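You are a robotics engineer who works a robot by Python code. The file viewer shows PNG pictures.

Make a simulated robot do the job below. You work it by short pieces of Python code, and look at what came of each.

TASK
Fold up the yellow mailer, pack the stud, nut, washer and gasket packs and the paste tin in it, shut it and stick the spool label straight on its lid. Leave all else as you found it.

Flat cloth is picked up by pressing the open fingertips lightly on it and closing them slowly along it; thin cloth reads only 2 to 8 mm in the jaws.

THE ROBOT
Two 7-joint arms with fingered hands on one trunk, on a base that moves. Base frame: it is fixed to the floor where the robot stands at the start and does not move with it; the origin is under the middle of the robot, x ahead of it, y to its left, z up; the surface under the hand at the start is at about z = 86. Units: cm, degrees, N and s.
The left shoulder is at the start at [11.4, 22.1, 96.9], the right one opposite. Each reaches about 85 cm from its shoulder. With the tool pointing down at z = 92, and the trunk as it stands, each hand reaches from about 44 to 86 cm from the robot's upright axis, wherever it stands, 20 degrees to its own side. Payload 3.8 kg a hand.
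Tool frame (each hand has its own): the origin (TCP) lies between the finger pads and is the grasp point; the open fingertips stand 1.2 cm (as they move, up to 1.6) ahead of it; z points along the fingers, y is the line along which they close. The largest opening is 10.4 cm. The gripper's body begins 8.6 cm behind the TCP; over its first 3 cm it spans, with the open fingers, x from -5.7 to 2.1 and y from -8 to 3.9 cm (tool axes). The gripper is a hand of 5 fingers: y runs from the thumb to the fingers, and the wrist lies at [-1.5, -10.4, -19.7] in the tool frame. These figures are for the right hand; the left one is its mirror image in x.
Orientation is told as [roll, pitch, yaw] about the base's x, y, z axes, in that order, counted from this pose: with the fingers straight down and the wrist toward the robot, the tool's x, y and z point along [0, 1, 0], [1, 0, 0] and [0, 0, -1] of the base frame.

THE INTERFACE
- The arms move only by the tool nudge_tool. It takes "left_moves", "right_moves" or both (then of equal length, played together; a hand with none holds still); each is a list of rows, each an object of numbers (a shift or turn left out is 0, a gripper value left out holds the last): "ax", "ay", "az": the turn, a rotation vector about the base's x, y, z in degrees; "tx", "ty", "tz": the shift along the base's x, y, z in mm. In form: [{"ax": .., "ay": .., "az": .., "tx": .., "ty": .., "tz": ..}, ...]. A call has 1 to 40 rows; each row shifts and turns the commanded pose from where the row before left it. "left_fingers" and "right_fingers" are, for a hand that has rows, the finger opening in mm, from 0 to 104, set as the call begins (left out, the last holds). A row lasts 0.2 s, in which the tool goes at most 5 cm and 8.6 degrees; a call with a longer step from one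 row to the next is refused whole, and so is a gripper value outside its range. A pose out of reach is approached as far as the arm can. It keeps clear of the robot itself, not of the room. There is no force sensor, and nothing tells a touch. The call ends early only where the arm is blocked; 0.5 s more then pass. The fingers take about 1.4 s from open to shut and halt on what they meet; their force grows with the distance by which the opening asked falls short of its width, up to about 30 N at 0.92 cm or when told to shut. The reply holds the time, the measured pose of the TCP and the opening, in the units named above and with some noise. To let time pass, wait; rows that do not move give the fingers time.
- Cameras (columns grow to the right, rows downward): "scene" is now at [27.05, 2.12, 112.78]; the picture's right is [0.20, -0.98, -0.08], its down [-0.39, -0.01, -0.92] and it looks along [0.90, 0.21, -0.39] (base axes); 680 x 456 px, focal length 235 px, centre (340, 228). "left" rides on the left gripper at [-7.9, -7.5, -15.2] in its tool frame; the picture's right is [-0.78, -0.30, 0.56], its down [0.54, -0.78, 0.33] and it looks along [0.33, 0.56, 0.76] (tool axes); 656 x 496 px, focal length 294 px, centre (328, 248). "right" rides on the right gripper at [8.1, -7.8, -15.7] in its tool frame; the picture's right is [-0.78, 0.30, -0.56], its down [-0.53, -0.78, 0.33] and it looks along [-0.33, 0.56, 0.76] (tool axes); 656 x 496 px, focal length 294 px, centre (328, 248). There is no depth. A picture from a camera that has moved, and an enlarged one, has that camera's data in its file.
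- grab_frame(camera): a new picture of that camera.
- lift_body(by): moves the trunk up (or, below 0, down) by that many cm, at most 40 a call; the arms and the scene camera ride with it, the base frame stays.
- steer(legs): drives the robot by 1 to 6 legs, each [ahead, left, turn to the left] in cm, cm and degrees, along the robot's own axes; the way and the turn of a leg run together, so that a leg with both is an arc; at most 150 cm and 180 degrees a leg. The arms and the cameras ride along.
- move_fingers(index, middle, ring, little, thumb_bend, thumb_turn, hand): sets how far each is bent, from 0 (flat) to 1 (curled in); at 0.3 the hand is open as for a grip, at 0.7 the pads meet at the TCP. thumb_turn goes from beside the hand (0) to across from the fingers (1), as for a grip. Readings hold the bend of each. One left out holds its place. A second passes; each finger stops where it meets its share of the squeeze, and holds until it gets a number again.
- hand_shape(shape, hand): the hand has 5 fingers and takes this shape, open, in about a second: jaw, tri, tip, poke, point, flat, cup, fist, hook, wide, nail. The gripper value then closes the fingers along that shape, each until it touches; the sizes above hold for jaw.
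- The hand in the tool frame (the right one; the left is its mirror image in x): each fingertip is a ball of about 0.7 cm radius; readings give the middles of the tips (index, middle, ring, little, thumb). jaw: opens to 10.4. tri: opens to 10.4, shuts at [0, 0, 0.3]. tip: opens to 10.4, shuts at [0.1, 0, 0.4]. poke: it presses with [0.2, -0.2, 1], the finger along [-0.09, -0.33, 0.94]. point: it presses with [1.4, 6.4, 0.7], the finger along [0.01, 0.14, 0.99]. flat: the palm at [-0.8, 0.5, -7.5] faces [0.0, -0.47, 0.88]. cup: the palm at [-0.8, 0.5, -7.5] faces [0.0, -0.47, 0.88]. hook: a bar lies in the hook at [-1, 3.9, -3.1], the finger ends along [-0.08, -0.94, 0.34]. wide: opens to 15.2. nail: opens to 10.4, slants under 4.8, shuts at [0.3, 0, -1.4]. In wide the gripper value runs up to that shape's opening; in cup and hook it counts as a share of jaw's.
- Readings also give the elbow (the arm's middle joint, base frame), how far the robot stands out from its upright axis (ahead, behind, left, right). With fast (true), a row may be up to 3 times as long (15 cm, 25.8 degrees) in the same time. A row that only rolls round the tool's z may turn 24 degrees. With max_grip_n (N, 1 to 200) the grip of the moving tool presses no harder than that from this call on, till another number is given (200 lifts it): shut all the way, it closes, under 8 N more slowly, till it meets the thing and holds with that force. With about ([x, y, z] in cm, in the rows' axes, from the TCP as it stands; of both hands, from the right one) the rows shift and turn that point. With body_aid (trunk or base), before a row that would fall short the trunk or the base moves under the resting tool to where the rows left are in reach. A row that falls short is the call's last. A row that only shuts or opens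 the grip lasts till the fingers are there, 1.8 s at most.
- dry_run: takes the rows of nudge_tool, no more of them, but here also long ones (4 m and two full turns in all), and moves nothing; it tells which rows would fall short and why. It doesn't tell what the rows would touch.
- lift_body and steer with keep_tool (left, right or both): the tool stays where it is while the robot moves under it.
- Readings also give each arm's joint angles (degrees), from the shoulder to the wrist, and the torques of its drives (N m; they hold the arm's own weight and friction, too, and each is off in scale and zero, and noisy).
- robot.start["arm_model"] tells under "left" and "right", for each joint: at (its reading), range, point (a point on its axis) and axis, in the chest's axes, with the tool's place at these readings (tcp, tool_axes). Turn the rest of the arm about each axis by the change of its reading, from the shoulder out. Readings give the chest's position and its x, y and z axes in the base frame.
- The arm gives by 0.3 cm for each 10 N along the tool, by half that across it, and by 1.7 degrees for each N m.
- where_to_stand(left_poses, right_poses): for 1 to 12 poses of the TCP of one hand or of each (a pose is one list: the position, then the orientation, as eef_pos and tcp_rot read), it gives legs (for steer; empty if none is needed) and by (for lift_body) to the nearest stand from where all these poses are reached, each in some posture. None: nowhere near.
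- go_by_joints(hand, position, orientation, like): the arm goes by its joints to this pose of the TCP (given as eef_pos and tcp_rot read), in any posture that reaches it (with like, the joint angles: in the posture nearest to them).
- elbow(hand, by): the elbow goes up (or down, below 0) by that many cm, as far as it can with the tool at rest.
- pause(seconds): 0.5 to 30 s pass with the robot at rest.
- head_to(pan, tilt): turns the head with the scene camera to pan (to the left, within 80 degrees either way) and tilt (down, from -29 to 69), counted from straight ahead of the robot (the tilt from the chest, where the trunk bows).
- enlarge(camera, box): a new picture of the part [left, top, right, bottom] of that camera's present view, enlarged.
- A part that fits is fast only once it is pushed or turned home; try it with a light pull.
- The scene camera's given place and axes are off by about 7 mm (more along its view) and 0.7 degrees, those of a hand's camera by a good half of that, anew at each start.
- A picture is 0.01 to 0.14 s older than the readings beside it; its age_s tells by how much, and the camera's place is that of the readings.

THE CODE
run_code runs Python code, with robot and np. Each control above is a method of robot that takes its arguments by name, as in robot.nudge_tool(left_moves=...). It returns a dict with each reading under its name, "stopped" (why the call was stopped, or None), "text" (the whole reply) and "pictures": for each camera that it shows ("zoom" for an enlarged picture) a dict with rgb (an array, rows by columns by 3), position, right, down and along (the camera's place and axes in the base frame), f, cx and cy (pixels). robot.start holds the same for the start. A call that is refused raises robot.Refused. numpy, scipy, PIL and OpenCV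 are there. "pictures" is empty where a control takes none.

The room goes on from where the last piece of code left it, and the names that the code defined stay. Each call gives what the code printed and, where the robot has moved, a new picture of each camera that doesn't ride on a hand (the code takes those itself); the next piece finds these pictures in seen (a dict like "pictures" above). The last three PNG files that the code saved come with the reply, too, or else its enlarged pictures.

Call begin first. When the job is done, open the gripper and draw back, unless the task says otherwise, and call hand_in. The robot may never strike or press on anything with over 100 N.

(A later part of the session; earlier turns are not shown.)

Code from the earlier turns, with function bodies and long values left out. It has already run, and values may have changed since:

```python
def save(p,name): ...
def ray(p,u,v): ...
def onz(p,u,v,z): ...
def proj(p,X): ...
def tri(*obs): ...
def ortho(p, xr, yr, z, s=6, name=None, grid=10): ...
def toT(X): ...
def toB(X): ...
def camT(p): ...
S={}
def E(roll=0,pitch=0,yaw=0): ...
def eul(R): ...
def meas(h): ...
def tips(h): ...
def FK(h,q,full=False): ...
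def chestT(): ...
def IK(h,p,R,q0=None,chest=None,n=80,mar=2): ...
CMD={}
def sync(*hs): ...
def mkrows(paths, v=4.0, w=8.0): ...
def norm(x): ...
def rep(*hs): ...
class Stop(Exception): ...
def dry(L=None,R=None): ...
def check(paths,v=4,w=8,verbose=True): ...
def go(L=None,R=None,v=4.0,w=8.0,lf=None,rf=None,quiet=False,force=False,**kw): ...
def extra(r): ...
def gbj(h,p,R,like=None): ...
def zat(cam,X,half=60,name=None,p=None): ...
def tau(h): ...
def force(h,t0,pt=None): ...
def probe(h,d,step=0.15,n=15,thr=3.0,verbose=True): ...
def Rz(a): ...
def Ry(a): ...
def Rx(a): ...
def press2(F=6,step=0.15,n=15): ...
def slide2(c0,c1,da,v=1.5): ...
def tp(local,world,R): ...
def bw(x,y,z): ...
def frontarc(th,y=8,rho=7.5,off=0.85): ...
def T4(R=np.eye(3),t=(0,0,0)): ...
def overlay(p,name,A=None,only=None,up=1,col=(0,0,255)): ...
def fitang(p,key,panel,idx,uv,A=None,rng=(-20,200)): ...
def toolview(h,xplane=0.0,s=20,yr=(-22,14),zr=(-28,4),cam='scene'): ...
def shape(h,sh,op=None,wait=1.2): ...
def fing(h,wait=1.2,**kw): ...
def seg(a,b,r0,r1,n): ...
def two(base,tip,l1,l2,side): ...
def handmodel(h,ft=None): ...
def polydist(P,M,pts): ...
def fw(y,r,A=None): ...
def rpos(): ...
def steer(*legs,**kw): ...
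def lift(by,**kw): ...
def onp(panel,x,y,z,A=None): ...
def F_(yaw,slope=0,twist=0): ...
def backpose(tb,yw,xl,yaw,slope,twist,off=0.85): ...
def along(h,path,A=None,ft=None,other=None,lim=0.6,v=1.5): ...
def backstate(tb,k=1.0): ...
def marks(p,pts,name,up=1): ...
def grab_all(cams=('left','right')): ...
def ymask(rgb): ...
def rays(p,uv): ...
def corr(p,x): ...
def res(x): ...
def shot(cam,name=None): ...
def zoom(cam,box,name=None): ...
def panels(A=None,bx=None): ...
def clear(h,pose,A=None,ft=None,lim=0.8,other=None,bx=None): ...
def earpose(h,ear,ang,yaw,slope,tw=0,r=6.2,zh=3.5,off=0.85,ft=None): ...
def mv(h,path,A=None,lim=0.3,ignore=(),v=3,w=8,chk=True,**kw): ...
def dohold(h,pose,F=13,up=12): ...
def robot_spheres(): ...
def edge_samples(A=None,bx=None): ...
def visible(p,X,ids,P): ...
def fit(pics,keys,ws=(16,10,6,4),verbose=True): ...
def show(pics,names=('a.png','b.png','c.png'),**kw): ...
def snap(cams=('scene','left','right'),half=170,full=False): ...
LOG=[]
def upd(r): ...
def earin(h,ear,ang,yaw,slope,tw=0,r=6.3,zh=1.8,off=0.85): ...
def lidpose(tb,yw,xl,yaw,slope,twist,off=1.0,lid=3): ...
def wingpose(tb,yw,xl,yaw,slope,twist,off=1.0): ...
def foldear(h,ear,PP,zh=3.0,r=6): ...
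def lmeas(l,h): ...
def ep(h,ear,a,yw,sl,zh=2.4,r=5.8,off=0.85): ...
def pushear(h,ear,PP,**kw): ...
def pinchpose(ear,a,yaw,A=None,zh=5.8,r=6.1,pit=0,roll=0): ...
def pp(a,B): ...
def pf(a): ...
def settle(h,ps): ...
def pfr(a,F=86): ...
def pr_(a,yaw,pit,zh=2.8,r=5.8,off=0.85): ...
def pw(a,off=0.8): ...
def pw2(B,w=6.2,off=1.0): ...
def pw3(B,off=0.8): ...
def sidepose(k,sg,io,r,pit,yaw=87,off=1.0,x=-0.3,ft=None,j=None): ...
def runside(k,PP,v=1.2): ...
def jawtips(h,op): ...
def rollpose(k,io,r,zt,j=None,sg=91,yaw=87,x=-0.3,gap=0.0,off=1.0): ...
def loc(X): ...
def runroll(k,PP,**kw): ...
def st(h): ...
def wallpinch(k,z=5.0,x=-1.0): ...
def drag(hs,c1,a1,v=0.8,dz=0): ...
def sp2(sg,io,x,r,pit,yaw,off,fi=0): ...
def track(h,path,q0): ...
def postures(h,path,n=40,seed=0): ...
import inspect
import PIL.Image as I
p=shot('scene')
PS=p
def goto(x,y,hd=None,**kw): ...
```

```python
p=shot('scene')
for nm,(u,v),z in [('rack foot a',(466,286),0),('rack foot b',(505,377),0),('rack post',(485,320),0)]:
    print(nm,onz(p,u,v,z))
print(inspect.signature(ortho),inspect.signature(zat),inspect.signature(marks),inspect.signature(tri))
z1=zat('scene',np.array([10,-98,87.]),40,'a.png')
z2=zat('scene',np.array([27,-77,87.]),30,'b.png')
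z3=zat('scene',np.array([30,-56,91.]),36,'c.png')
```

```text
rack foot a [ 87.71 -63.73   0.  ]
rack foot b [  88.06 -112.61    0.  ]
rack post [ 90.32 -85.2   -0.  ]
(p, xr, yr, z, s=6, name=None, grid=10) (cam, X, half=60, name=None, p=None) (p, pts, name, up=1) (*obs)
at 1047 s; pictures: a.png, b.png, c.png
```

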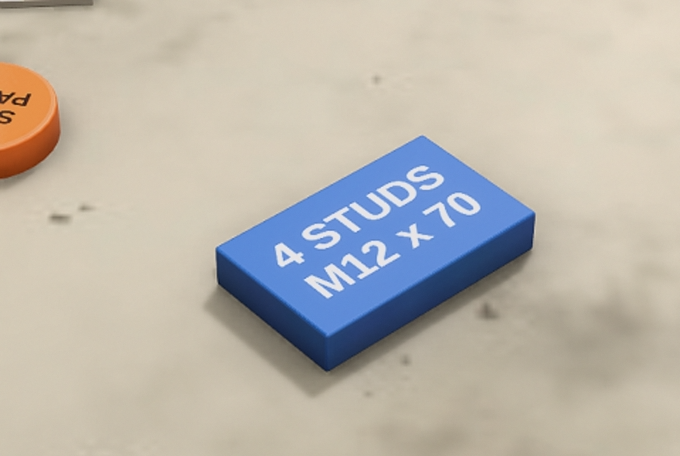

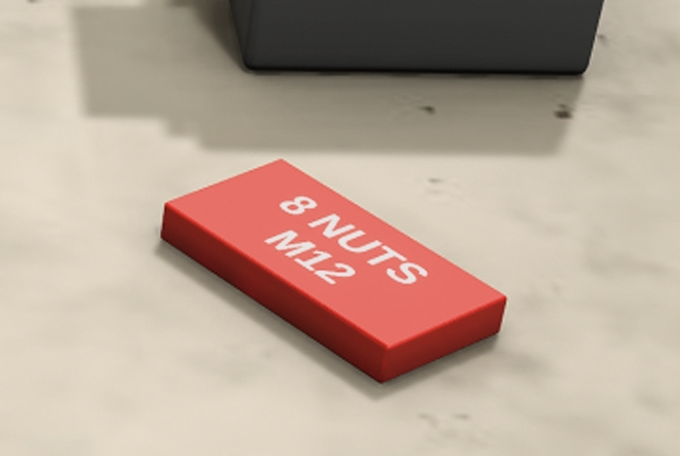

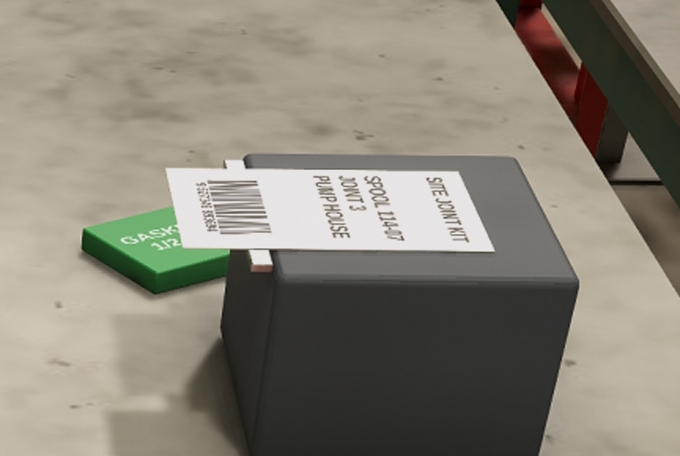

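```python
def hgt(p,top,bot,zb=86.05):
    B=onz(p,*bot,zb); best=min(np.arange(0.3,15,0.02),key=lambda h:np.linalg.norm(np.ravel(proj(p,B+[0,0,h]))[:2]-np.array(top)))
    return B,best
def rect(p,pts,z):
    P=np.array([onz(p,u,v,z) for u,v in pts]); e=np.roll(P,-1,0)-P
    print(P[:,:2].tolist(),'len',np.linalg.norm(e,axis=1),'ang',np.degrees(np.arctan2(e[:,1],e[:,0])),'c',P.mean(0)); return P
print(z1['rgb'].shape)
B,h=hgt(z1,(327,336),(328,371)); print('stud',B,h); rect(z1,[(216,247),(422,135),(535,212),(327,336)],86.05+h)
B,h=hgt(z2,(386,346),(381,382)); print('nut',B,h); rect(z2,[(164,203),(281,159),(507,297),(386,346)],86.05+h)
B,h=hgt(z3,(156,271),(156,293)); print('gask',B,h); print(onz(z3,83,231,86.05+h),onz(z3,156,271,86.05+h),onz(z3,228,254,86.05+h))
z4=zat('scene',np.array([32,-60,89.]),40,'a.png')
z5=zat('scene',np.array([-9,-96,87.]),50,'b.png')
z6=zat('scene',np.array([-12,-70,98.]),110,'c.png')
```

```text
(456, 680, 3)
stud [   9.63 -102.85   86.05] 1.400000000000001
[[6.178508737189832, -99.03103354747086], [12.411812505885354, -93.44606114632381], [15.836853202439126, -97.20364188037823], [9.606384711471692, -102.84520299249282]] len [8.37 5.08 8.41 5.13] ang [  41.86  -47.65 -137.84  131.95] c [ 11.01 -98.13  87.45]
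nut [ 27.31 -82.86  86.05] 1.1200000000000008
[[22.009855900854433, -75.49608057582692], [25.712967170758752, -72.89758423249428], [30.96927998056932, -80.31608589069974], [27.253950339370324, -82.82639401389109]] len [4.52 9.09 4.48 9.01] ang [  35.06  -54.68 -145.95  125.58] c [ 26.49 -77.88  87.17]
gask [ 23.42 -49.85  86.05] 0.9400000000000006
[ 20.46 -45.62  86.99] [ 23.32 -49.8   86.99] [ 26.62 -47.95  86.99]
at 1047 s; pictures: a.png, b.png, c.png
```

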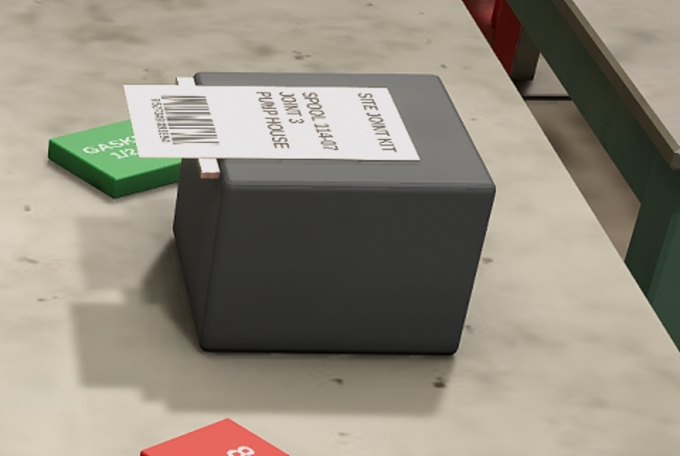

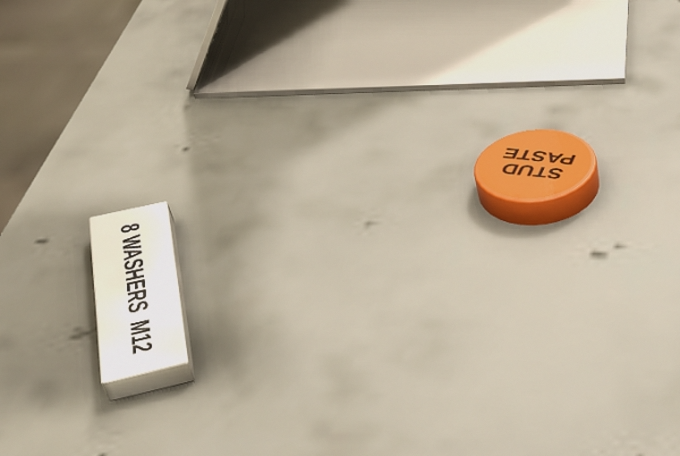

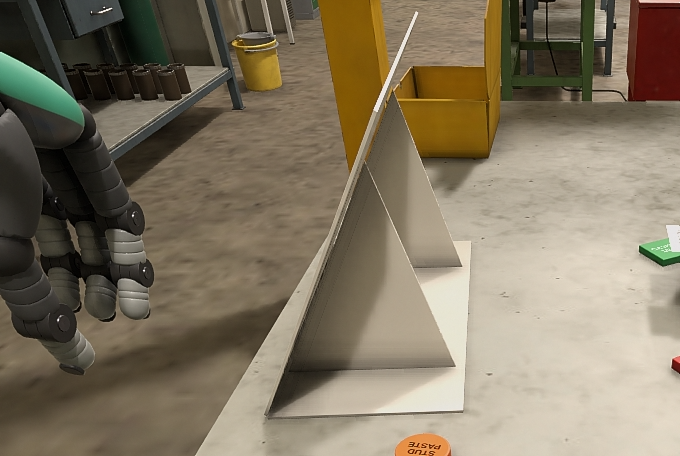

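```python
B,h=hgt(z5,(190,363),(193,380)); print('wash',B,h); rect(z5,[(89,217),(167,202),(190,363),(101,383)],86.05+h)
B,h=hgt(z5,(540,200),(540,225)); print('tin',B,h); print([onz(z5,u,v,86.05+h) for u,v in [(474,168),(598,160),(537,129),(537,201)]])
B,h=hgt(z4,(496,190),(459,354)); print('disp',B,h); rect(z4,[(222,190),(496,190),(440,74),(196,73)],86.05+h); rect(z4,[(139,157),(419,160),(387,88),(123,85)],86.05+h+0.1)
print('foot',[onz(z6,u,v,86.3) for u,v in [(267,417),(464,411),(471,241)]])
for u,v in [(375,110),(417,13)]:
    print([ (z,onz(z6,u,v,z)) for z in (112,115)])
print(S['chest position'],toT(np.array(S['chest position'])),S['chest axes'])
```

```text
wash [ -12.85 -103.48   86.05] 0.8000000000000005
[[-19.285793863941617, -95.21503680815425], [-16.497941470178286, -94.2024780630943], [-12.756035218244499, -103.42101673525866], [-15.59791411461623, -104.49851809099641]] len [2.97 9.95 3.04 9.99] ang [  19.96  -67.91 -159.24  111.67] c [-16.03 -99.33  86.85]
tin [ -1.58 -94.37  86.05] 1.2400000000000009
[array([ -4.43, -92.29,  87.29]), array([  0.55, -91.65,  87.29]), array([ -2.27, -89.56,  87.29]), array([ -1.55, -94.39,  87.29])]
disp [ 36.66 -65.21  86.05] 7.060000000000006
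[[25.58667823848431, -65.42102292043333], [36.56698525171947, -65.16735130602606], [36.823580544013694, -52.95977240300569], [25.989294526840773, -53.10334873986318]] len [10.98 12.21 10.84 12.32] ang [   1.32   88.8  -179.24  -91.87] c [ 31.24 -59.16  93.11]
[[22.540580698972935, -62.51816105113589], [33.986983365056545, -62.55030138351107], [34.09667739976273, -54.90168576265012], [22.583061649916935, -54.83630101075785]] len [11.45  7.65 11.51  7.68] ang [ -0.16  89.18 179.67 -90.32] c [ 28.3  -58.7   93.21]
foot [array([-18.15, -85.82,  86.3 ]), array([  0.84, -84.4 ,  86.3 ]), array([ -2.71, -42.76,  86.3 ])]
[(112, array([ -3.83, -82.77, 112.  ])), (115, array([ -0.86, -95.22, 115.  ]))]
[(112, array([ -7.11, -41.2 , 112.  ])), (115, array([ -3.48, -62.06, 115.  ]))]
[89.97, -87.82, 114.88] [  10.53 -158.39  114.88] [[-0.115, 0.9827, -0.1451], [-0.9932, -0.1164, -0.0009], [-0.0178, 0.144, 0.9894]]
at 1047 s; pictures: none, as the robot has not moved
```

```python
IT={'stud':dict(c=np.array([11.0,-98.1]),L=8.4,W=5.1,H=1.4,a=42.0),
    'nut':dict(c=np.array([26.5,-77.9]),L=9.05,W=4.5,H=1.12,a=125.4),
    'wash':dict(c=np.array([-16.0,-99.3]),L=10,W=3.0,H=0.8,a=111.9),
    'gask':dict(c=np.array([24.0,-46.3]),L=5.1,W=5.1,H=0.94,a=34.4),
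    'tin':dict(c=np.array([-1.9,-92.0]),L=5,W=5,H=1.24,a=0)}
def ltips(h):
    p,R=meas(h); return (tips(h)-p)@R
sync('left','right')
p,R=CMD['right']
for op in (75,50,45):
    go(R=(p+[0,0,0.01*op/75],R),rf=op,quiet=True,force=True); upd(robot.pause(seconds=1.0))
    print(op,S['right_opening'],np.round(ltips('right'),2).tolist())
Rg=E(0,0,132)
go(R=(np.r_[IT['stud']['c'],97.],Rg),rf=75)
upd(robot.pause(seconds=0.5))
def icorn(k,z=None):
    it=IT[k]; z=86.05+it['H'] if z is None else z
    return np.array([np.r_[it['c'],z]+Rz(it['a'])@np.array([sx*it['L']/2,sy*it['W']/2,0]) for sx,sy in ((1,1),(1,-1),(-1,-1),(-1,1))])
import cv2
def idraw(p,ks,name):
    im=np.ascontiguousarray(p['rgb']).copy()
    for k in ks:
        if k=='tin':
            it=IT[k]; C=np.array([np.r_[it['c']+2.5*np.array([np.cos(t),np.sin(t)]),86.05+it['H']] for t in np.linspace(0,6.283,24)])
        else: C=icorn(k)
        uv=np.array([np.ravel(proj(p,X))[:2] for X in C])
        cv2.polylines(im,[np.round(uv*16).astype(np.int32)],True,(255,0,255),1,cv2.LINE_AA,4)
    I.fromarray(im).save(name)
q=shot('right'); idraw(q,['stud','tin','nut'],'a.png')
zr=zat('right',np.r_[IT['stud']['c'],87.4],90); idraw(zr,['stud'],'b.png')
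```

```text
75 7.59 [[0.55, 4.53, 0.41], [-1.12, 4.55, 0.32], [-2.84, 4.49, 0.01], [-4.16, 4.39, -1.26], [-0.11, -4.49, 0.27]]
50 5.01 [[0.62, 3.23, 0.38], [-1.07, 3.15, 0.39], [-2.73, 3.19, -0.03], [-4.24, 3.44, -1.24], [-0.15, -3.26, 0.34]]
45 4.56 [[0.65, 2.98, 0.35], [-1.07, 3.04, 0.4], [-2.74, 2.98, 0.04], [-4.26, 3.34, -1.21], [0.01, -3.13, 0.29]]
right p [ 11.27 -98.12  96.96] eul [  0.  -0. 132.] err [ 0.27 -0.02 -0.04] [ 0.1  0.1 -0.3] open 7.45 q [ 83.  26. -64.  81.  67. -69.  10.]
at 1056 s; pictures: scene, a.png, b.png
```

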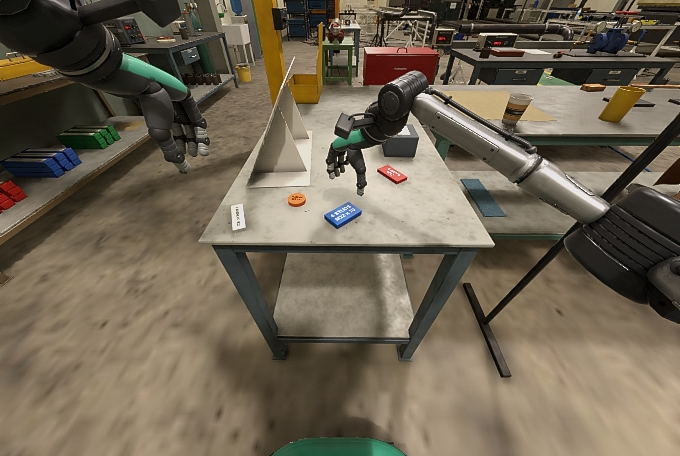

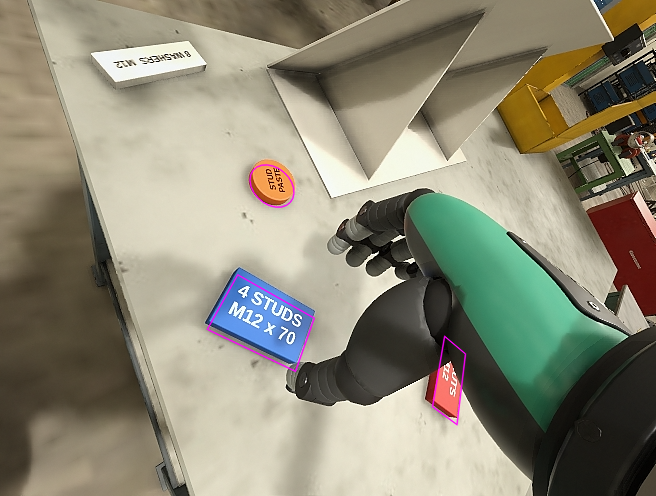

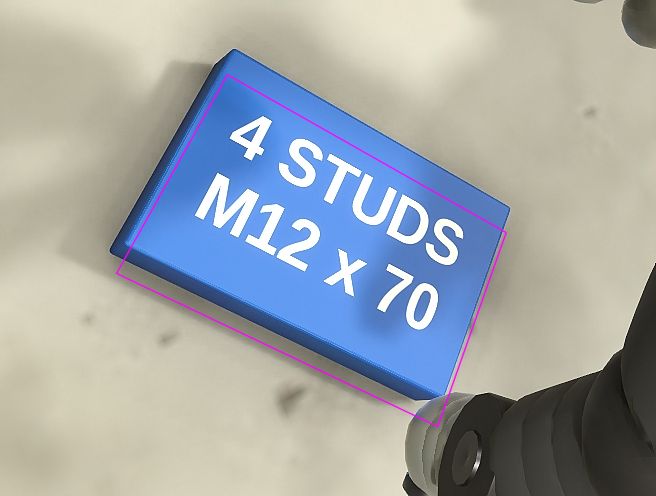

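```python
P=rect(zr,[(233,49),(509,208),(444,398),(125,243)],87.45)
IT['stud']['c']=P.mean(0)[:2]
def setp(h,pose,**kw):
    return go(**{h[0].upper():pose},**kw)
def fk(h): return 'lf' if h=='left' else 'rf'
def pick(h,k,yaw,off=0.0,z=87.3,F=8):
    it=IT[k]; R=E(0,0,yaw); sx=1 if h=='right' else -1
    p=np.r_[it['c'],z]+R@np.array([sx*off,0,0])
    setp(h,(p+[0,0,3],R),v=3,quiet=True); settle(h,(p+[0,0,3],R))
    c=CMD[h][0]
    setp(h,(c+[0,0,-3],R),v=1.0); upd(robot.pause(seconds=0.5))
    print('tips z',tips(h)[:,2])
    return p,R
def grip(h,F=8):
    p,R=CMD[h]
    setp(h,(p+[0,0,0.01],R),force=True,max_grip_n=F,**{fk(h):0}); upd(robot.pause(seconds=1.0))
    print('open',S[h+'_opening'],np.round(ltips(h),2).tolist())
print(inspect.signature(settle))
pick('right','stud',132,off=1.0)
q=shot('right'); I.fromarray(q['rgb']).save('a.png')
zat('scene',np.r_[IT['stud']['c'],88],55,'b.png');
```

```text
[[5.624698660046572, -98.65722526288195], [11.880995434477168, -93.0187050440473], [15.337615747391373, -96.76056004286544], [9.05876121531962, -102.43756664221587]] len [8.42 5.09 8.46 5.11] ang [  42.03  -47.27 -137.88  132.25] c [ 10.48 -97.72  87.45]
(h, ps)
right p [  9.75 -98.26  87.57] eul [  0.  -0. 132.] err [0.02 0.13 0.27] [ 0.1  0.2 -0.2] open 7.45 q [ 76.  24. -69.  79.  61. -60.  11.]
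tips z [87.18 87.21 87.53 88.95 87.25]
at 1059 s; pictures: scene, a.png, b.png
```

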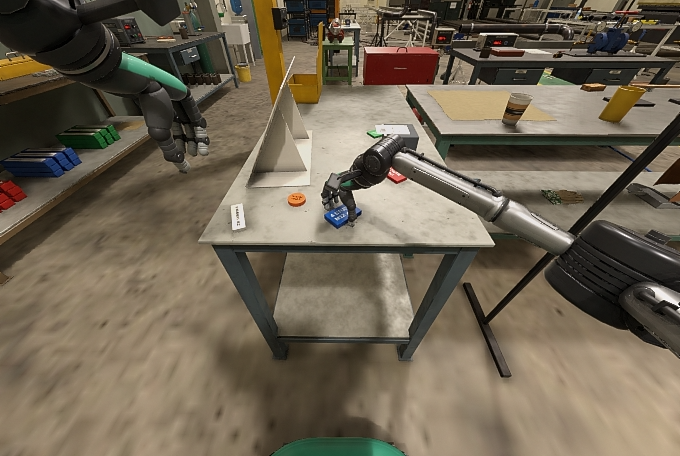

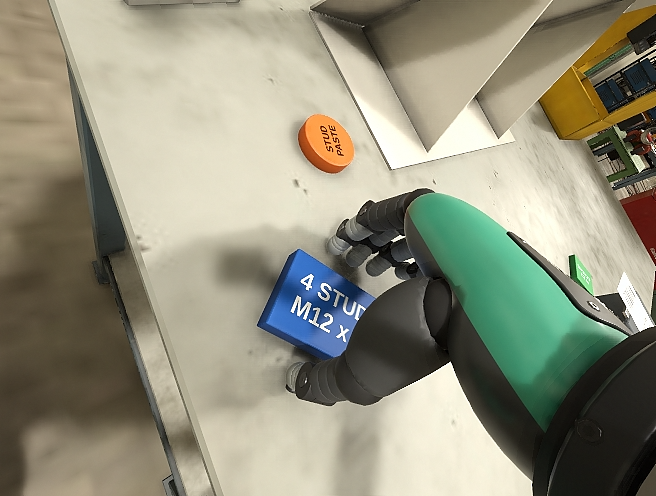

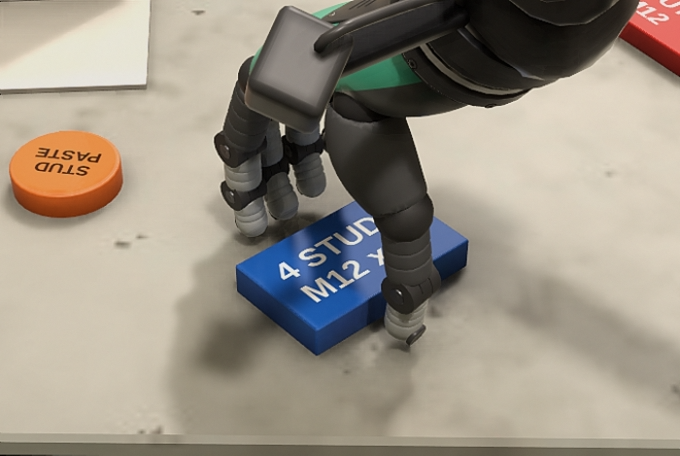

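```python
p,R=CMD['right']
go(R=(p+[0,0,-0.35],R),v=0.5); upd(robot.pause(seconds=0.5)); print(tips('right')[:,2])
grip('right',10)
p,R=CMD['right']; GZ={'stud':meas('right')[0][2]}
go(R=(p+[0,0,3],R),v=0.8)
go(R=(p+[0,0,10],R),v=2)
print(S['right_opening'],GZ)
q=shot('right'); I.fromarray(q['rgb']).save('a.png')
zat('scene',meas('right')[0],55,'b.png');
```

```text
right p [  9.65 -98.28  87.16] eul [  0.  -0. 132.] err [-0.09  0.11  0.21] [ 0.2  0.3 -0.2] open 7.44 q [ 76.  24. -69.  79.  61. -60.  10.]
[86.75 86.78 87.1  88.52 86.82]
right p [  9.73 -98.3   87.1 ] eul [  0.  -0. 132.] err [0.   0.08 0.14] [ 0.2  0.3 -0.2] open 4.51 q [ 76.  24. -69.  79.  61. -60.  11.]
open 4.43 [[0.56, 2.84, 0.38], [-1.13, 2.78, 0.46], [-2.76, 2.85, -0.04], [-4.21, 2.4, -1.14], [-0.02, -3.45, 0.31]]
right p [  9.81 -98.43  90.05] eul [  0.  -0. 132.] err [ 0.08 -0.04  0.09] [ 0.2  0.3 -0.2] open 4.35 q [ 78.  25. -68.  80.  62. -63.  11.]
right p [  9.72 -98.62  97.27] eul [  0.  -0. 132.] err [-0.01 -0.24  0.31] [ 0.1  0.1 -0.3] open 3.39 q [ 84.  24. -65.  81.  66. -69.  12.]
3.39 {'stud': np.float64(87.12)}
at 1066 s; pictures: scene, a.png, b.png
```

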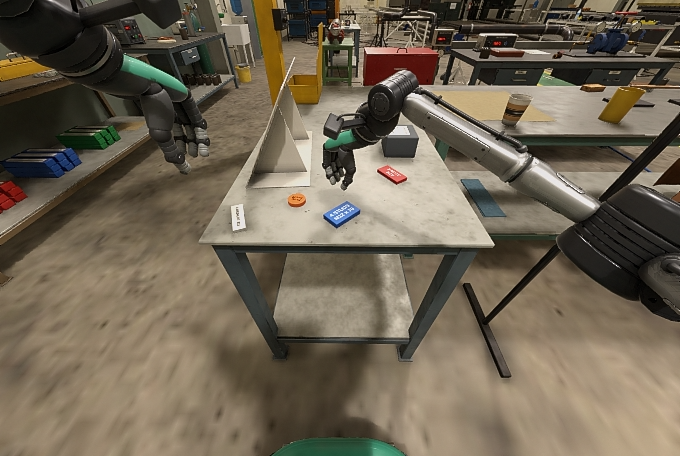

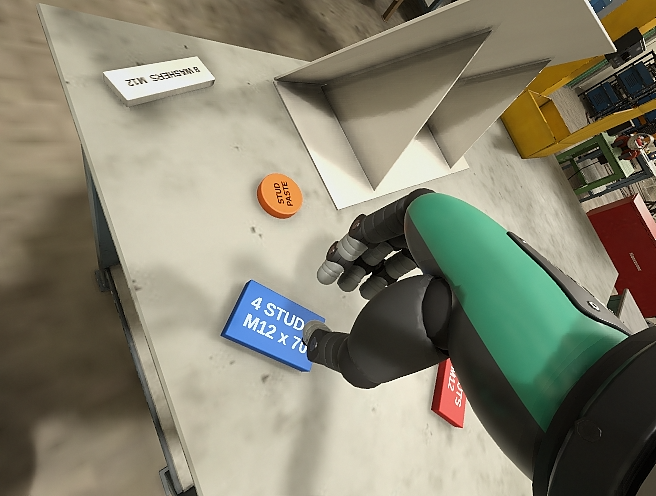

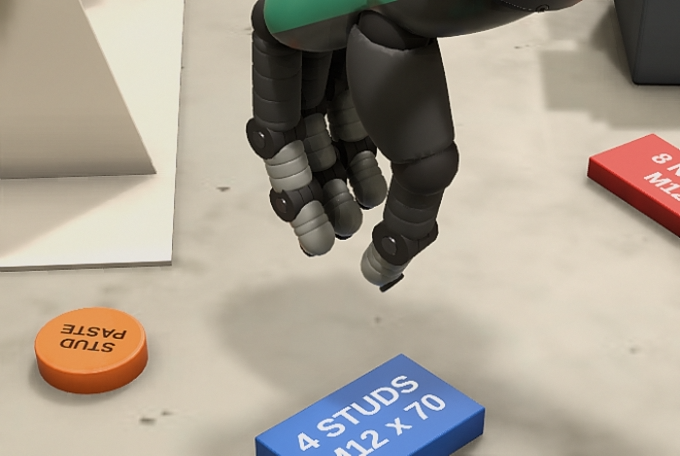

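```python
print(S['right_opening'],S['right_bend'])
p,R=CMD['right']
go(R=(p+[0,0,0.01],R),rf=75,max_grip_n=200,force=True); upd(robot.pause(seconds=0.8))
zr=zat('right',np.r_[IT['stud']['c'],87.4],90); idraw(zr,['stud'],'b.png')
for l in LOG[-12:]: print(str(l)[:600])
```

```text
3.39 [0.62, 0.58, 0.57, 0.59, 0.58, 1.0]
right p [  9.72 -98.45  96.96] eul [  0.  -0. 132.] err [-0.01 -0.07 -0.01] [ 0.1  0.1 -0.1] open 7.71 q [ 84.  24. -65.  81.  66. -69.  12.]
{'stopped': None, 't': 1057.5, 'left_eef_pos': [62.76, -43.55, 110.05], 'left_tcp_rot': [0.0, 0.1, 96.5], 'left_opening': 3.31, 'left_shape': 'jaw', 'left_bend': [0.56, 0.57, 0.56, 0.57, 0.58, 1.0], 'left_fingertips': [[-0.58, 2.46, 0.39], [1.03, 2.4, 0.35], [2.81, 2.46, 0.05], [4.31, 2.74, -1.12], [0.07, -2.41, 0.3]], 'left_joint angles': [91.0, 61.8, -53.6, 119.8, 71.2, -96.0, 50.4], 'left_joint torques': [11.6, 0.86, 6.08, -1.24, -0.47, 0.36, 0.02], 'left_elbow': [41.14, -73.97, 114.12], 'right_eef_pos': [83.66, -28.16, 89.99], 'right_tcp_rot': [0.1, -0.1, 137.2], 'right_opening': 7.45, 'ri
{'stopped': None, 't': 1058.0, 'left_eef_pos': [62.75, -43.55, 110.02], 'left_tcp_rot': [0.0, 0.2, 96.5], 'left_opening': 3.31, 'left_shape': 'jaw', 'left_bend': [0.56, 0.57, 0.56, 0.57, 0.58, 1.0], 'left_fingertips': [[-0.58, 2.46, 0.39], [1.03, 2.4, 0.35], [2.81, 2.46, 0.05], [4.31, 2.74, -1.12], [0.07, -2.41, 0.3]], 'left_joint angles': [91.1, 61.8, -53.5, 119.8, 71.3, -96.1, 50.4], 'left_joint torques': [12.26, 0.46, 6.26, -1.46, -0.41, 0.28, 0.02], 'left_elbow': [41.22, -73.76, 114.01], 'right_eef_pos': [83.47, -28.14, 90.4], 'right_tcp_rot': [-0.1, -0.1, 137.3], 'right_opening': 7.45, 'r
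{'stopped': None, 't': 1058.9, 'left_eef_pos': [62.77, -43.55, 110.04], 'left_tcp_rot': [0.0, 0.1, 96.5], 'left_opening': 3.31, 'left_shape': 'jaw', 'left_bend': [0.56, 0.57, 0.56, 0.57, 0.58, 1.0], 'left_fingertips': [[-0.58, 2.46, 0.39], [1.03, 2.4, 0.35], [2.81, 2.46, 0.05], [4.31, 2.74, -1.12], [0.07, -2.41, 0.3]], 'left_joint angles': [91.1, 61.8, -53.5, 119.8, 71.3, -96.1, 50.4], 'left_joint torques': [11.74, 0.89, 6.01, -1.22, -0.47, 0.35, 0.03], 'left_elbow': [41.22, -73.76, 114.01], 'right_eef_pos': [83.43, -28.04, 87.57], 'right_tcp_rot': [0.1, -0.2, 137.3], 'right_opening': 7.45, 'r
{'stopped': None, 't': 1059.4, 'left_eef_pos': [62.77, -43.55, 110.04], 'left_tcp_rot': [0.0, 0.1, 96.5], 'left_opening': 3.31, 'left_shape': 'jaw', 'left_bend': [0.56, 0.57, 0.56, 0.57, 0.58, 1.0], 'left_fingertips': [[-0.58, 2.46, 0.39], [1.03, 2.4, 0.35], [2.81, 2.46, 0.05], [4.31, 2.74, -1.12], [0.07, -2.41, 0.3]], 'left_joint angles': [91.1, 61.8, -53.5, 119.8, 71.3, -96.1, 50.4], 'left_joint torques': [11.74, 0.98, 6.06, -1.23, -0.47, 0.33, 0.02], 'left_elbow': [41.22, -73.76, 114.01], 'right_eef_pos': [83.41, -28.06, 87.58], 'right_tcp_rot': [0.1, -0.3, 137.3], 'right_opening': 7.45, 'r
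{'stopped': None, 't': 1060.0, 'left_eef_pos': [62.77, -43.55, 110.04], 'left_tcp_rot': [0.0, 0.1, 96.5], 'left_opening': 3.31, 'left_shape': 'jaw', 'left_bend': [0.56, 0.57, 0.56, 0.57, 0.58, 1.0], 'left_fingertips': [[-0.58, 2.46, 0.39], [1.03, 2.4, 0.35], [2.81, 2.46, 0.05], [4.31, 2.74, -1.12], [0.07, -2.41, 0.3]], 'left_joint angles': [91.1, 61.8, -53.5, 119.8, 71.3, -96.1, 50.4], 'left_joint torques': [11.72, 0.91, 6.1, -1.21, -0.47, 0.34, 0.02], 'left_elbow': [41.22, -73.76, 114.01], 'right_eef_pos': [83.33, -28.07, 87.16], 'right_tcp_rot': [0.1, -0.3, 137.3], 'right_opening': 7.44, 'ri
{'stopped': None, 't': 1060.5, 'left_eef_pos': [62.77, -43.55, 110.04], 'left_tcp_rot': [0.0, 0.1, 96.5], 'left_opening': 3.31, 'left_shape': 'jaw', 'left_bend': [0.56, 0.57, 0.56, 0.57, 0.58, 1.0], 'left_fingertips': [[-0.58, 2.46, 0.39], [1.03, 2.4, 0.35], [2.81, 2.46, 0.05], [4.31, 2.74, -1.12], [0.07, -2.41, 0.3]], 'left_joint angles': [91.1, 61.8, -53.5, 119.8, 71.3, -96.1, 50.4], 'left_joint torques': [11.78, 0.87, 6.06, -1.25, -0.47, 0.33, 0.02], 'left_elbow': [41.22, -73.76, 114.01], 'right_eef_pos': [83.33, -28.07, 87.15], 'right_tcp_rot': [0.1, -0.3, 137.3], 'right_opening': 7.44, 'r
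{'stopped': None, 't': 1062.6, 'left_eef_pos': [62.77, -43.55, 110.04], 'left_tcp_rot': [0.0, 0.1, 96.5], 'left_opening': 3.31, 'left_shape': 'jaw', 'left_bend': [0.56, 0.57, 0.56, 0.57, 0.58, 1.0], 'left_fingertips': [[-0.58, 2.46, 0.39], [1.03, 2.4, 0.35], [2.81, 2.46, 0.05], [4.31, 2.74, -1.12], [0.07, -2.41, 0.3]], 'left_joint angles': [91.1, 61.8, -53.5, 119.8, 71.3, -96.1, 50.4], 'left_joint torques': [11.71, 0.89, 6.03, -1.27, -0.47, 0.32, 0.02], 'left_elbow': [41.22, -73.76, 114.01], 'right_eef_pos': [83.42, -28.09, 87.1], 'right_tcp_rot': [0.1, -0.3, 137.3], 'right_opening': 4.51, 'ri
{'stopped': None, 't': 1063.6, 'left_eef_pos': [62.78, -43.55, 110.04], 'left_tcp_rot': [0.0, 0.1, 96.5], 'left_opening': 3.31, 'left_shape': 'jaw', 'left_bend': [0.56, 0.57, 0.56, 0.57, 0.58, 1.0], 'left_fingertips': [[-0.58, 2.46, 0.39], [1.03, 2.4, 0.35], [2.81, 2.46, 0.05], [4.31, 2.74, -1.12], [0.07, -2.41, 0.3]], 'left_joint angles': [91.1, 61.8, -53.5, 119.8, 71.3, -96.1, 50.4], 'left_joint torques': [11.79, 0.79, 6.06, -1.27, -0.46, 0.33, 0.02], 'left_elbow': [41.22, -73.76, 114.01], 'right_eef_pos': [83.41, -28.1, 87.12], 'right_tcp_rot': [0.0, -0.1, 137.2], 'right_opening': 4.43, 'ri
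{'stopped': None, 't': 1064.8, 'left_eef_pos': [62.77, -43.53, 110.03], 'left_tcp_rot': [0.0, 0.2, 96.5], 'left_opening': 3.31, 'left_shape': 'jaw', 'left_bend': [0.56, 0.57, 0.56, 0.57, 0.58, 1.0], 'left_fingertips': [[-0.58, 2.46, 0.39], [1.03, 2.4, 0.35], [2.81, 2.46, 0.05], [4.31, 2.74, -1.12], [0.07, -2.41, 0.3]], 'left_joint angles': [91.1, 61.8, -53.5, 119.8, 71.3, -96.1, 50.4], 'left_joint torques': [11.63, 0.88, 6.08, -1.25, -0.47, 0.32, 0.03], 'left_elbow': [41.22, -73.76, 114.01], 'right_eef_pos': [83.51, -28.21, 90.05], 'right_tcp_rot': [0.1, -0.3, 137.3], 'right_opening': 4.35, 'r
{'stopped': None, 't': 1066.1, 'left_eef_pos': [62.76, -43.57, 110.03], 'left_tcp_rot': [0.0, 0.1, 96.5], 'left_opening': 3.31, 'left_shape': 'jaw', 'left_bend': [0.56, 0.57, 0.56, 0.57, 0.58, 1.0], 'left_fingertips': [[-0.58, 2.46, 0.39], [1.03, 2.4, 0.35], [2.81, 2.46, 0.05], [4.31, 2.74, -1.12], [0.07, -2.41, 0.3]], 'left_joint angles': [90.9, 61.9, -53.6, 119.8, 71.1, -95.9, 50.4], 'left_joint torques': [11.66, 1.12, 6.11, -1.2, -0.46, 0.33, 0.02], 'left_elbow': [41.4, -73.4, 113.9], 'right_eef_pos': [83.44, -28.41, 97.27], 'right_tcp_rot': [0.0, -0.2, 137.2], 'right_opening': 3.39, 'right
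{'stopped': None, 't': 1068.1, 'left_eef_pos': [62.77, -43.55, 110.04], 'left_tcp_rot': [0.0, 0.1, 96.5], 'left_opening': 3.31, 'left_shape': 'jaw', 'left_bend': [0.56, 0.57, 0.56, 0.57, 0.58, 1.0], 'left_fingertips': [[-0.58, 2.46, 0.39], [1.03, 2.4, 0.35], [2.81, 2.46, 0.05], [4.31, 2.74, -1.12], [0.07, -2.41, 0.3]], 'left_joint angles': [90.9, 61.9, -53.6, 119.8, 71.2, -95.9, 50.4], 'left_joint torques': [11.77, 0.85, 6.05, -1.28, -0.46, 0.33, 0.02], 'left_elbow': [41.4, -73.4, 113.9], 'right_eef_pos': [83.42, -28.24, 96.96], 'right_tcp_rot': [0.0, -0.1, 137.4], 'right_opening': 7.71, 'righ
{'stopped': None, 't': 1068.9, 'left_eef_pos': [62.77, -43.55, 110.04], 'left_tcp_rot': [0.0, 0.1, 96.5], 'left_opening': 3.31, 'left_shape': 'jaw', 'left_bend': [0.56, 0.57, 0.56, 0.57, 0.58, 1.0], 'left_fingertips': [[-0.58, 2.46, 0.39], [1.03, 2.4, 0.35], [2.81, 2.46, 0.05], [4.31, 2.74, -1.12], [0.07, -2.41, 0.3]], 'left_joint angles': [90.9, 61.9, -53.6, 119.8, 71.2, -95.9, 50.4], 'left_joint torques': [11.77, 0.87, 6.06, -1.25, -0.46, 0.32, 0.03], 'left_elbow': [41.4, -73.4, 113.9], 'right_eef_pos': [83.42, -28.24, 96.96], 'right_tcp_rot': [0.0, -0.2, 137.2], 'right_opening': 7.74, 'righ
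at 1069 s; pictures: scene, b.png
```

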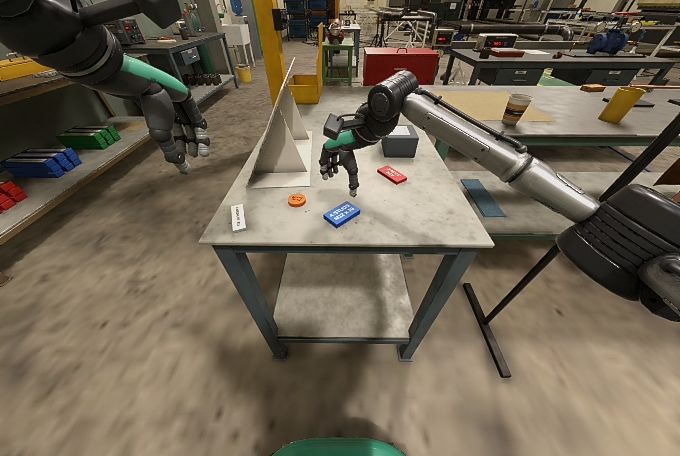

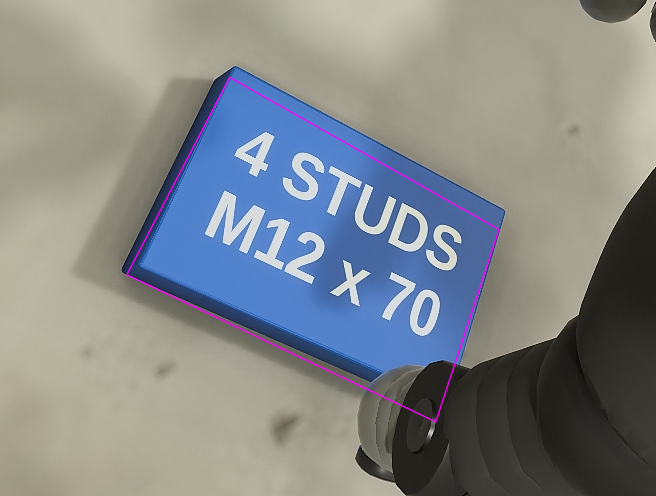

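```python
for l in LOG[-7:]: print(l['t'],l['right_eef_pos'][2],l['right_opening'],l['right_fingertips'],l['right_bend'],l['right_joint torques'])
P=[onz(zr,u,v,87.45) for u,v in [(232,66),(504,211),(139,265)]]; print(P, (P[1]+P[2])/2)
```

```text
1060.5 87.15 7.44 [[0.58, 4.51, 0.42], [-1.1, 4.37, 0.39], [-2.82, 4.51, 0.07], [-4.26, 4.55, -1.35], [0.0, -4.52, 0.31]] [0.41, 0.41, 0.41, 0.41, 0.42, 0.99] [17.01, 0.38, 7.86, 3.63, -0.13, 0.73, 0.18]
1062.6 87.1 4.51 [[0.56, 2.84, 0.38], [-1.13, 2.78, 0.46], [-2.76, 2.85, -0.04], [-4.21, 2.4, -1.14], [0.04, -3.4, 0.24]] [0.54, 0.54, 0.54, 0.59, 0.52, 1.0] [16.18, -0.22, 7.01, 3.97, 0.06, 0.32, 0.21]
1063.6 87.12 4.43 [[0.56, 2.84, 0.38], [-1.13, 2.78, 0.46], [-2.76, 2.85, -0.04], [-4.21, 2.4, -1.14], [-0.02, -3.45, 0.31]] [0.54, 0.54, 0.55, 0.59, 0.51, 1.0] [15.38, -0.2, 6.77, 3.79, 0.19, 0.35, 0.18]
1064.8 90.05 4.35 [[0.54, 2.69, 0.4], [-1.13, 2.78, 0.46], [-2.76, 2.85, -0.04], [-4.21, 2.4, -1.14], [-0.02, -3.45, 0.31]] [0.54, 0.54, 0.55, 0.59, 0.51, 1.0] [18.07, -0.11, 9.04, 4.26, -0.25, 0.94, 0.21]
1066.1 97.27 3.39 [[0.6, 1.92, 0.29], [-1.15, 2.32, 0.29], [-2.77, 2.5, -0.04], [-4.19, 2.34, -1.17], [0.02, -1.99, 0.2]] [0.62, 0.58, 0.57, 0.59, 0.58, 1.0] [17.58, -0.06, 7.82, 2.71, -0.22, 0.67, 0.16]
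1068.1 96.96 7.71 [[0.55, 4.48, 0.36], [-1.14, 4.5, 0.39], [-2.68, 4.52, 0.0], [-4.26, 4.46, -1.33], [0.03, -4.57, 0.32]] [0.41, 0.41, 0.41, 0.42, 0.41, 0.99] [17.31, 0.26, 8.19, 2.94, -0.18, 0.76, 0.16]
1068.9 96.96 7.74 [[0.55, 4.48, 0.36], [-1.14, 4.5, 0.39], [-2.68, 4.52, 0.0], [-4.27, 4.65, -1.41], [0.03, -4.57, 0.32]] [0.41, 0.41, 0.41, 0.41, 0.41, 0.99] [17.38, 0.17, 8.02, 2.92, -0.19, 0.76, 0.17]
[array([  5.42, -98.47,  87.45]), array([ 11.53, -92.62,  87.45]), array([   8.99, -102.11,   87.45])] [ 10.26 -97.37  87.45]
at 1069 s; pictures: none, as the robot has not moved
```

```python
IT['stud']['c']=np.array([10.35,-97.5])
pick('right','stud',132,off=0.5,z=87.1)
print(meas('right')[0])
grip('right',25)
p,R=CMD['right']; GZ={'stud':meas('right')[0][2]}
go(R=(p+[0,0,1.5],R),v=0.5); upd(robot.pause(seconds=1.0))
print(S['right_opening'],GZ,S['right_fingertips'])
zat('right',meas('right')[0],100,'a.png')
zat('scene',meas('right')[0],45,'b.png');
```

```text
right p [  9.94 -97.82  87.03] eul [  0.  -0. 132.] err [-0.04  0.01 -0.07] [ 0.3  0.3 -0.2] open 7.68 q [ 76.  24. -70.  78.  62. -59.  10.]
tips z [86.59 86.63 87.06 88.47 86.67]
[  9.98 -97.87  87.04]
right p [  9.88 -97.75  87.13] eul [  0.  -0. 132.] err [-0.1   0.09  0.02] [ 0.2  0.2 -0.1] open 4.57 q [ 76.  24. -70.  78.  62. -59.  10.]
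open 4.47 [[0.55, 3.32, 0.41], [-1.17, 3.44, 0.44], [-2.74, 3.35, -0.02], [-4.22, 2.92, -1.16], [0.17, -2.66, 0.31]]
right p [  9.84 -97.91  88.45] eul [  0.  -0. 132.] err [-0.14 -0.08 -0.16] [ 0.1  0.2 -0.1] open 4.4 q [ 77.  24. -69.  78.  62. -60.  10.]
4.37 {'stud': np.float64(87.12)} [[0.55, 3.32, 0.41], [-1.1, 3.4, 0.44], [-2.7, 3.47, -0.01], [-4.22, 2.92, -1.16], [0.03, -2.89, 0.32]]
at 1076 s; pictures: scene, a.png, b.png
```

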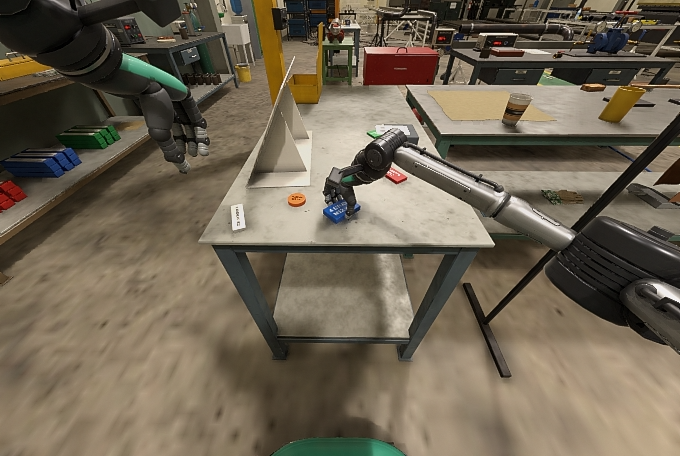

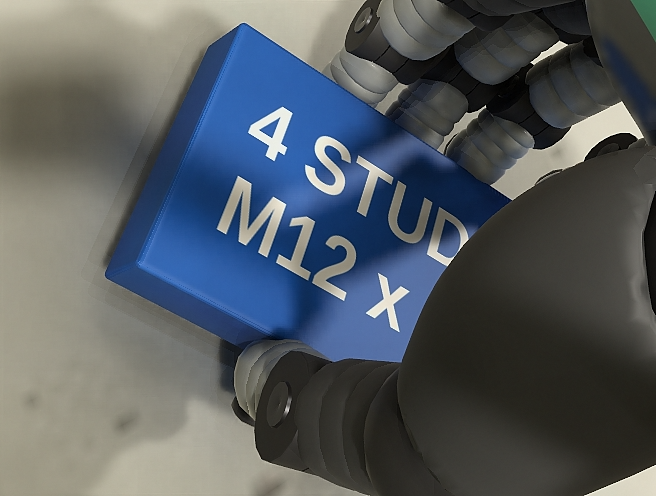

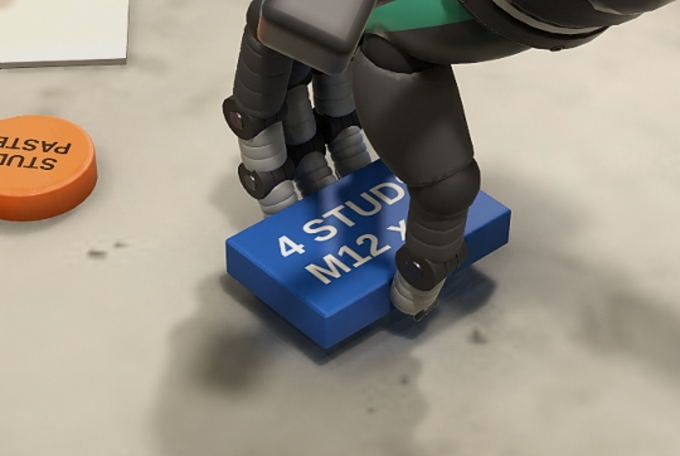

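```python
def hz(h,name=None,half=100): return zat(h,meas(h)[0],half,name)
a0=hz('right','a.png')
go(R=(CMD['right'][0]+[0,0,1.0],R),v=0.5); upd(robot.pause(seconds=5.0))
a1=hz('right','b.png')
print(S['right_opening'],S['right_fingertips'],S['right_joint torques'])
zat('scene',meas('right')[0],45,'c.png');
```

```text
right p [  9.92 -97.8   89.29] eul [  0.  -0. 132.] err [-0.06  0.03 -0.32] [ 0.2  0.3 -0.3] open 4.37 q [ 78.  24. -68.  78.  63. -61.  10.]
4.37 [[0.55, 3.32, 0.41], [-1.1, 3.4, 0.44], [-2.67, 3.32, -0.03], [-4.22, 2.92, -1.16], [0.22, -2.83, 0.34]] [18.83, -0.13, 8.97, 3.85, -0.17, 1.03, 0.18]
at 1082 s; pictures: scene, a.png, b.png, c.png
```

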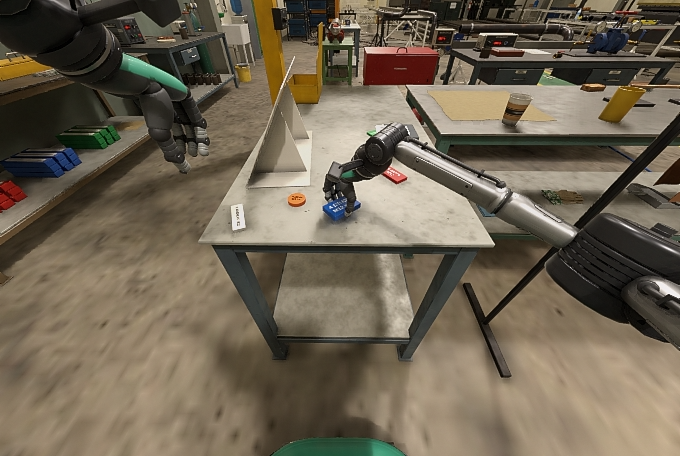

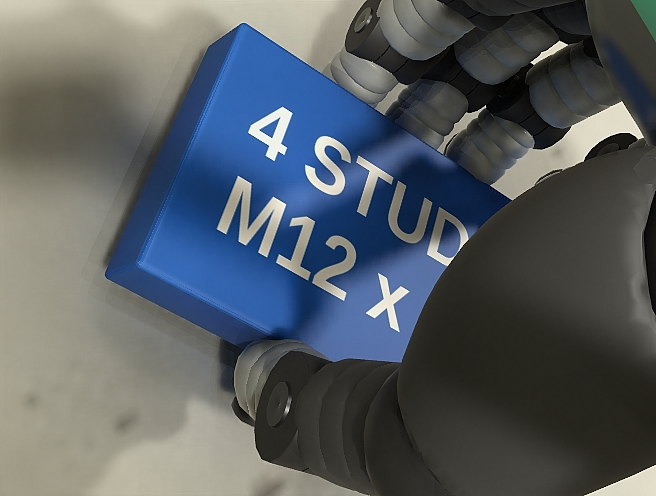

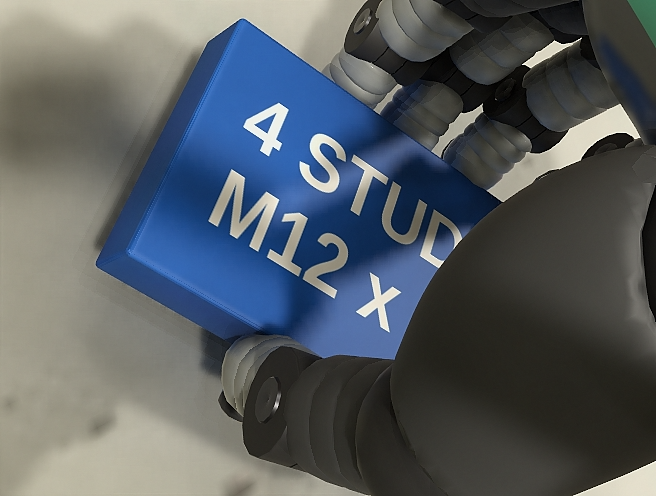

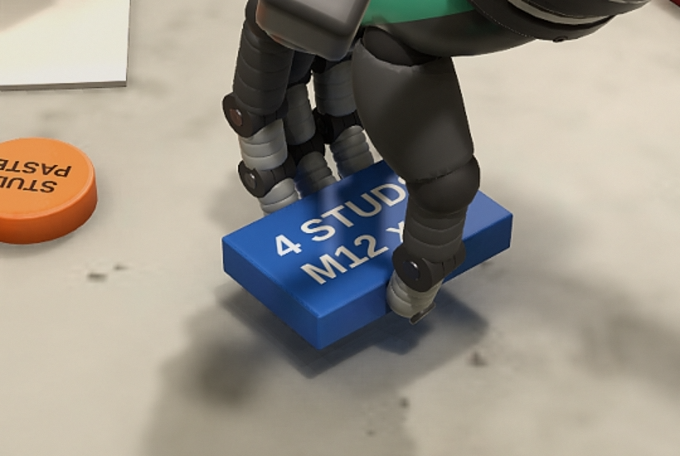

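```python
def packpose(h,k,p):
    im=p['rgb'].astype(int)
    m=(im[...,2]>im[...,0]+40)&(im[...,2]>im[...,1]+15)
    ys,xs=np.nonzero(m); i=np.argmin(xs); j=np.argmin(ys)
    return (xs[i],ys[i]),(xs[j],ys[j]),m.sum()
for i in range(5):
    upd(robot.pause(seconds=2.0)); a=hz('right')
    print(S['right_opening'],S['right_fingertips'],packpose('right','stud',a))
hz('right','a.png'); zat('scene',meas('right')[0],45,'c.png');
```

```text
4.35 [[0.55, 3.32, 0.41], [-1.1, 3.4, 0.44], [-2.67, 3.32, -0.03], [-4.22, 2.92, -1.16], [0.15, -2.8, 0.34]] ((np.int64(99), np.int64(269)), (np.int64(238), np.int64(22)), np.int64(69202))
4.35 [[0.55, 3.32, 0.41], [-1.1, 3.4, 0.44], [-2.67, 3.32, -0.03], [-4.22, 2.92, -1.16], [0.15, -2.8, 0.34]] ((np.int64(99), np.int64(269)), (np.int64(239), np.int64(22)), np.int64(68590))
4.35 [[0.55, 3.32, 0.41], [-1.1, 3.4, 0.44], [-2.67, 3.32, -0.03], [-4.22, 2.92, -1.16], [0.15, -2.8, 0.34]] ((np.int64(99), np.int64(269)), (np.int64(239), np.int64(22)), np.int64(68619))
4.33 [[0.54, 3.13, 0.31], [-1.1, 3.4, 0.44], [-2.73, 3.3, 0.03], [-4.22, 2.92, -1.16], [0.15, -2.8, 0.34]] ((np.int64(99), np.int64(268)), (np.int64(239), np.int64(22)), np.int64(69320))
4.33 [[0.54, 3.13, 0.31], [-1.1, 3.4, 0.44], [-2.73, 3.3, 0.03], [-4.22, 2.92, -1.16], [0.15, -2.8, 0.34]] ((np.int64(99), np.int64(268)), (np.int64(239), np.int64(22)), np.int64(69294))
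at 1092 s; pictures: scene, a.png, c.png
```

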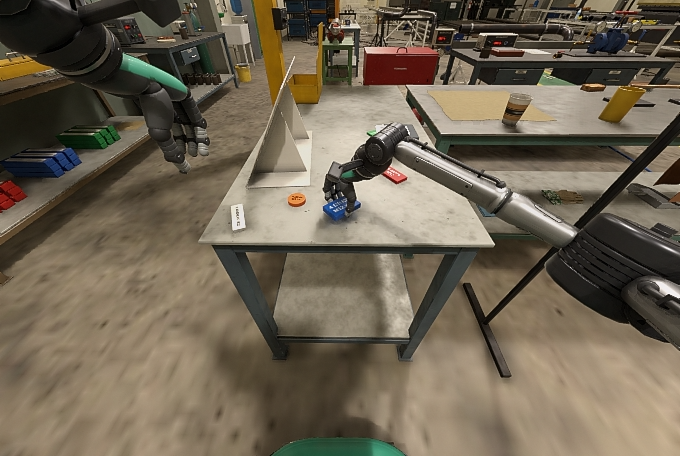

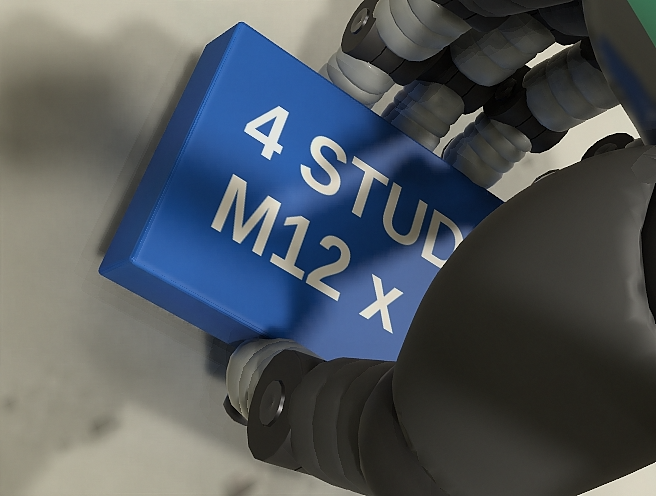

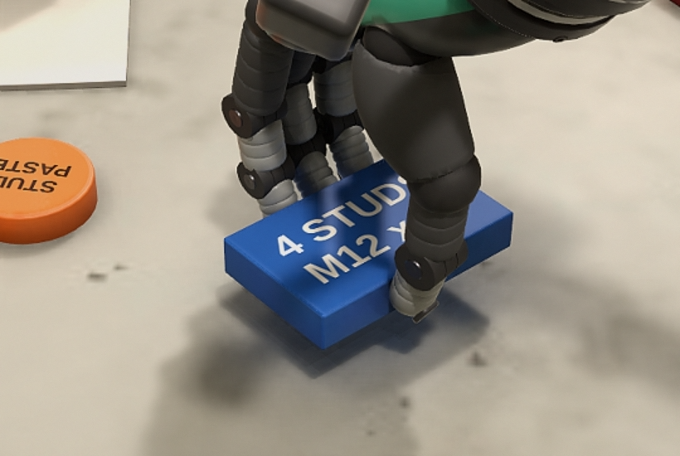

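```python
rows=[]
for i in range(3): rows+=[{'tz':8,'tx':15},{'tz':-8,'tx':-15},{'ty':15,'tz':8},{'ty':-15,'tz':-8}]
upd(robot.nudge_tool(right_moves=rows)); upd(robot.pause(seconds=0.5))
a=hz('right','a.png'); print(S['right_opening'],S['right_fingertips'],packpose('right','stud',a))
zat('scene',meas('right')[0],45,'c.png');
```

```text
4.32 [[0.54, 3.13, 0.31], [-1.1, 3.4, 0.44], [-2.73, 3.3, 0.03], [-4.2, 2.79, -1.16], [0.15, -2.8, 0.34]] ((np.int64(102), np.int64(275)), (np.int64(244), np.int64(28)), np.int64(68628))
at 1095 s; pictures: scene, a.png, c.png
```

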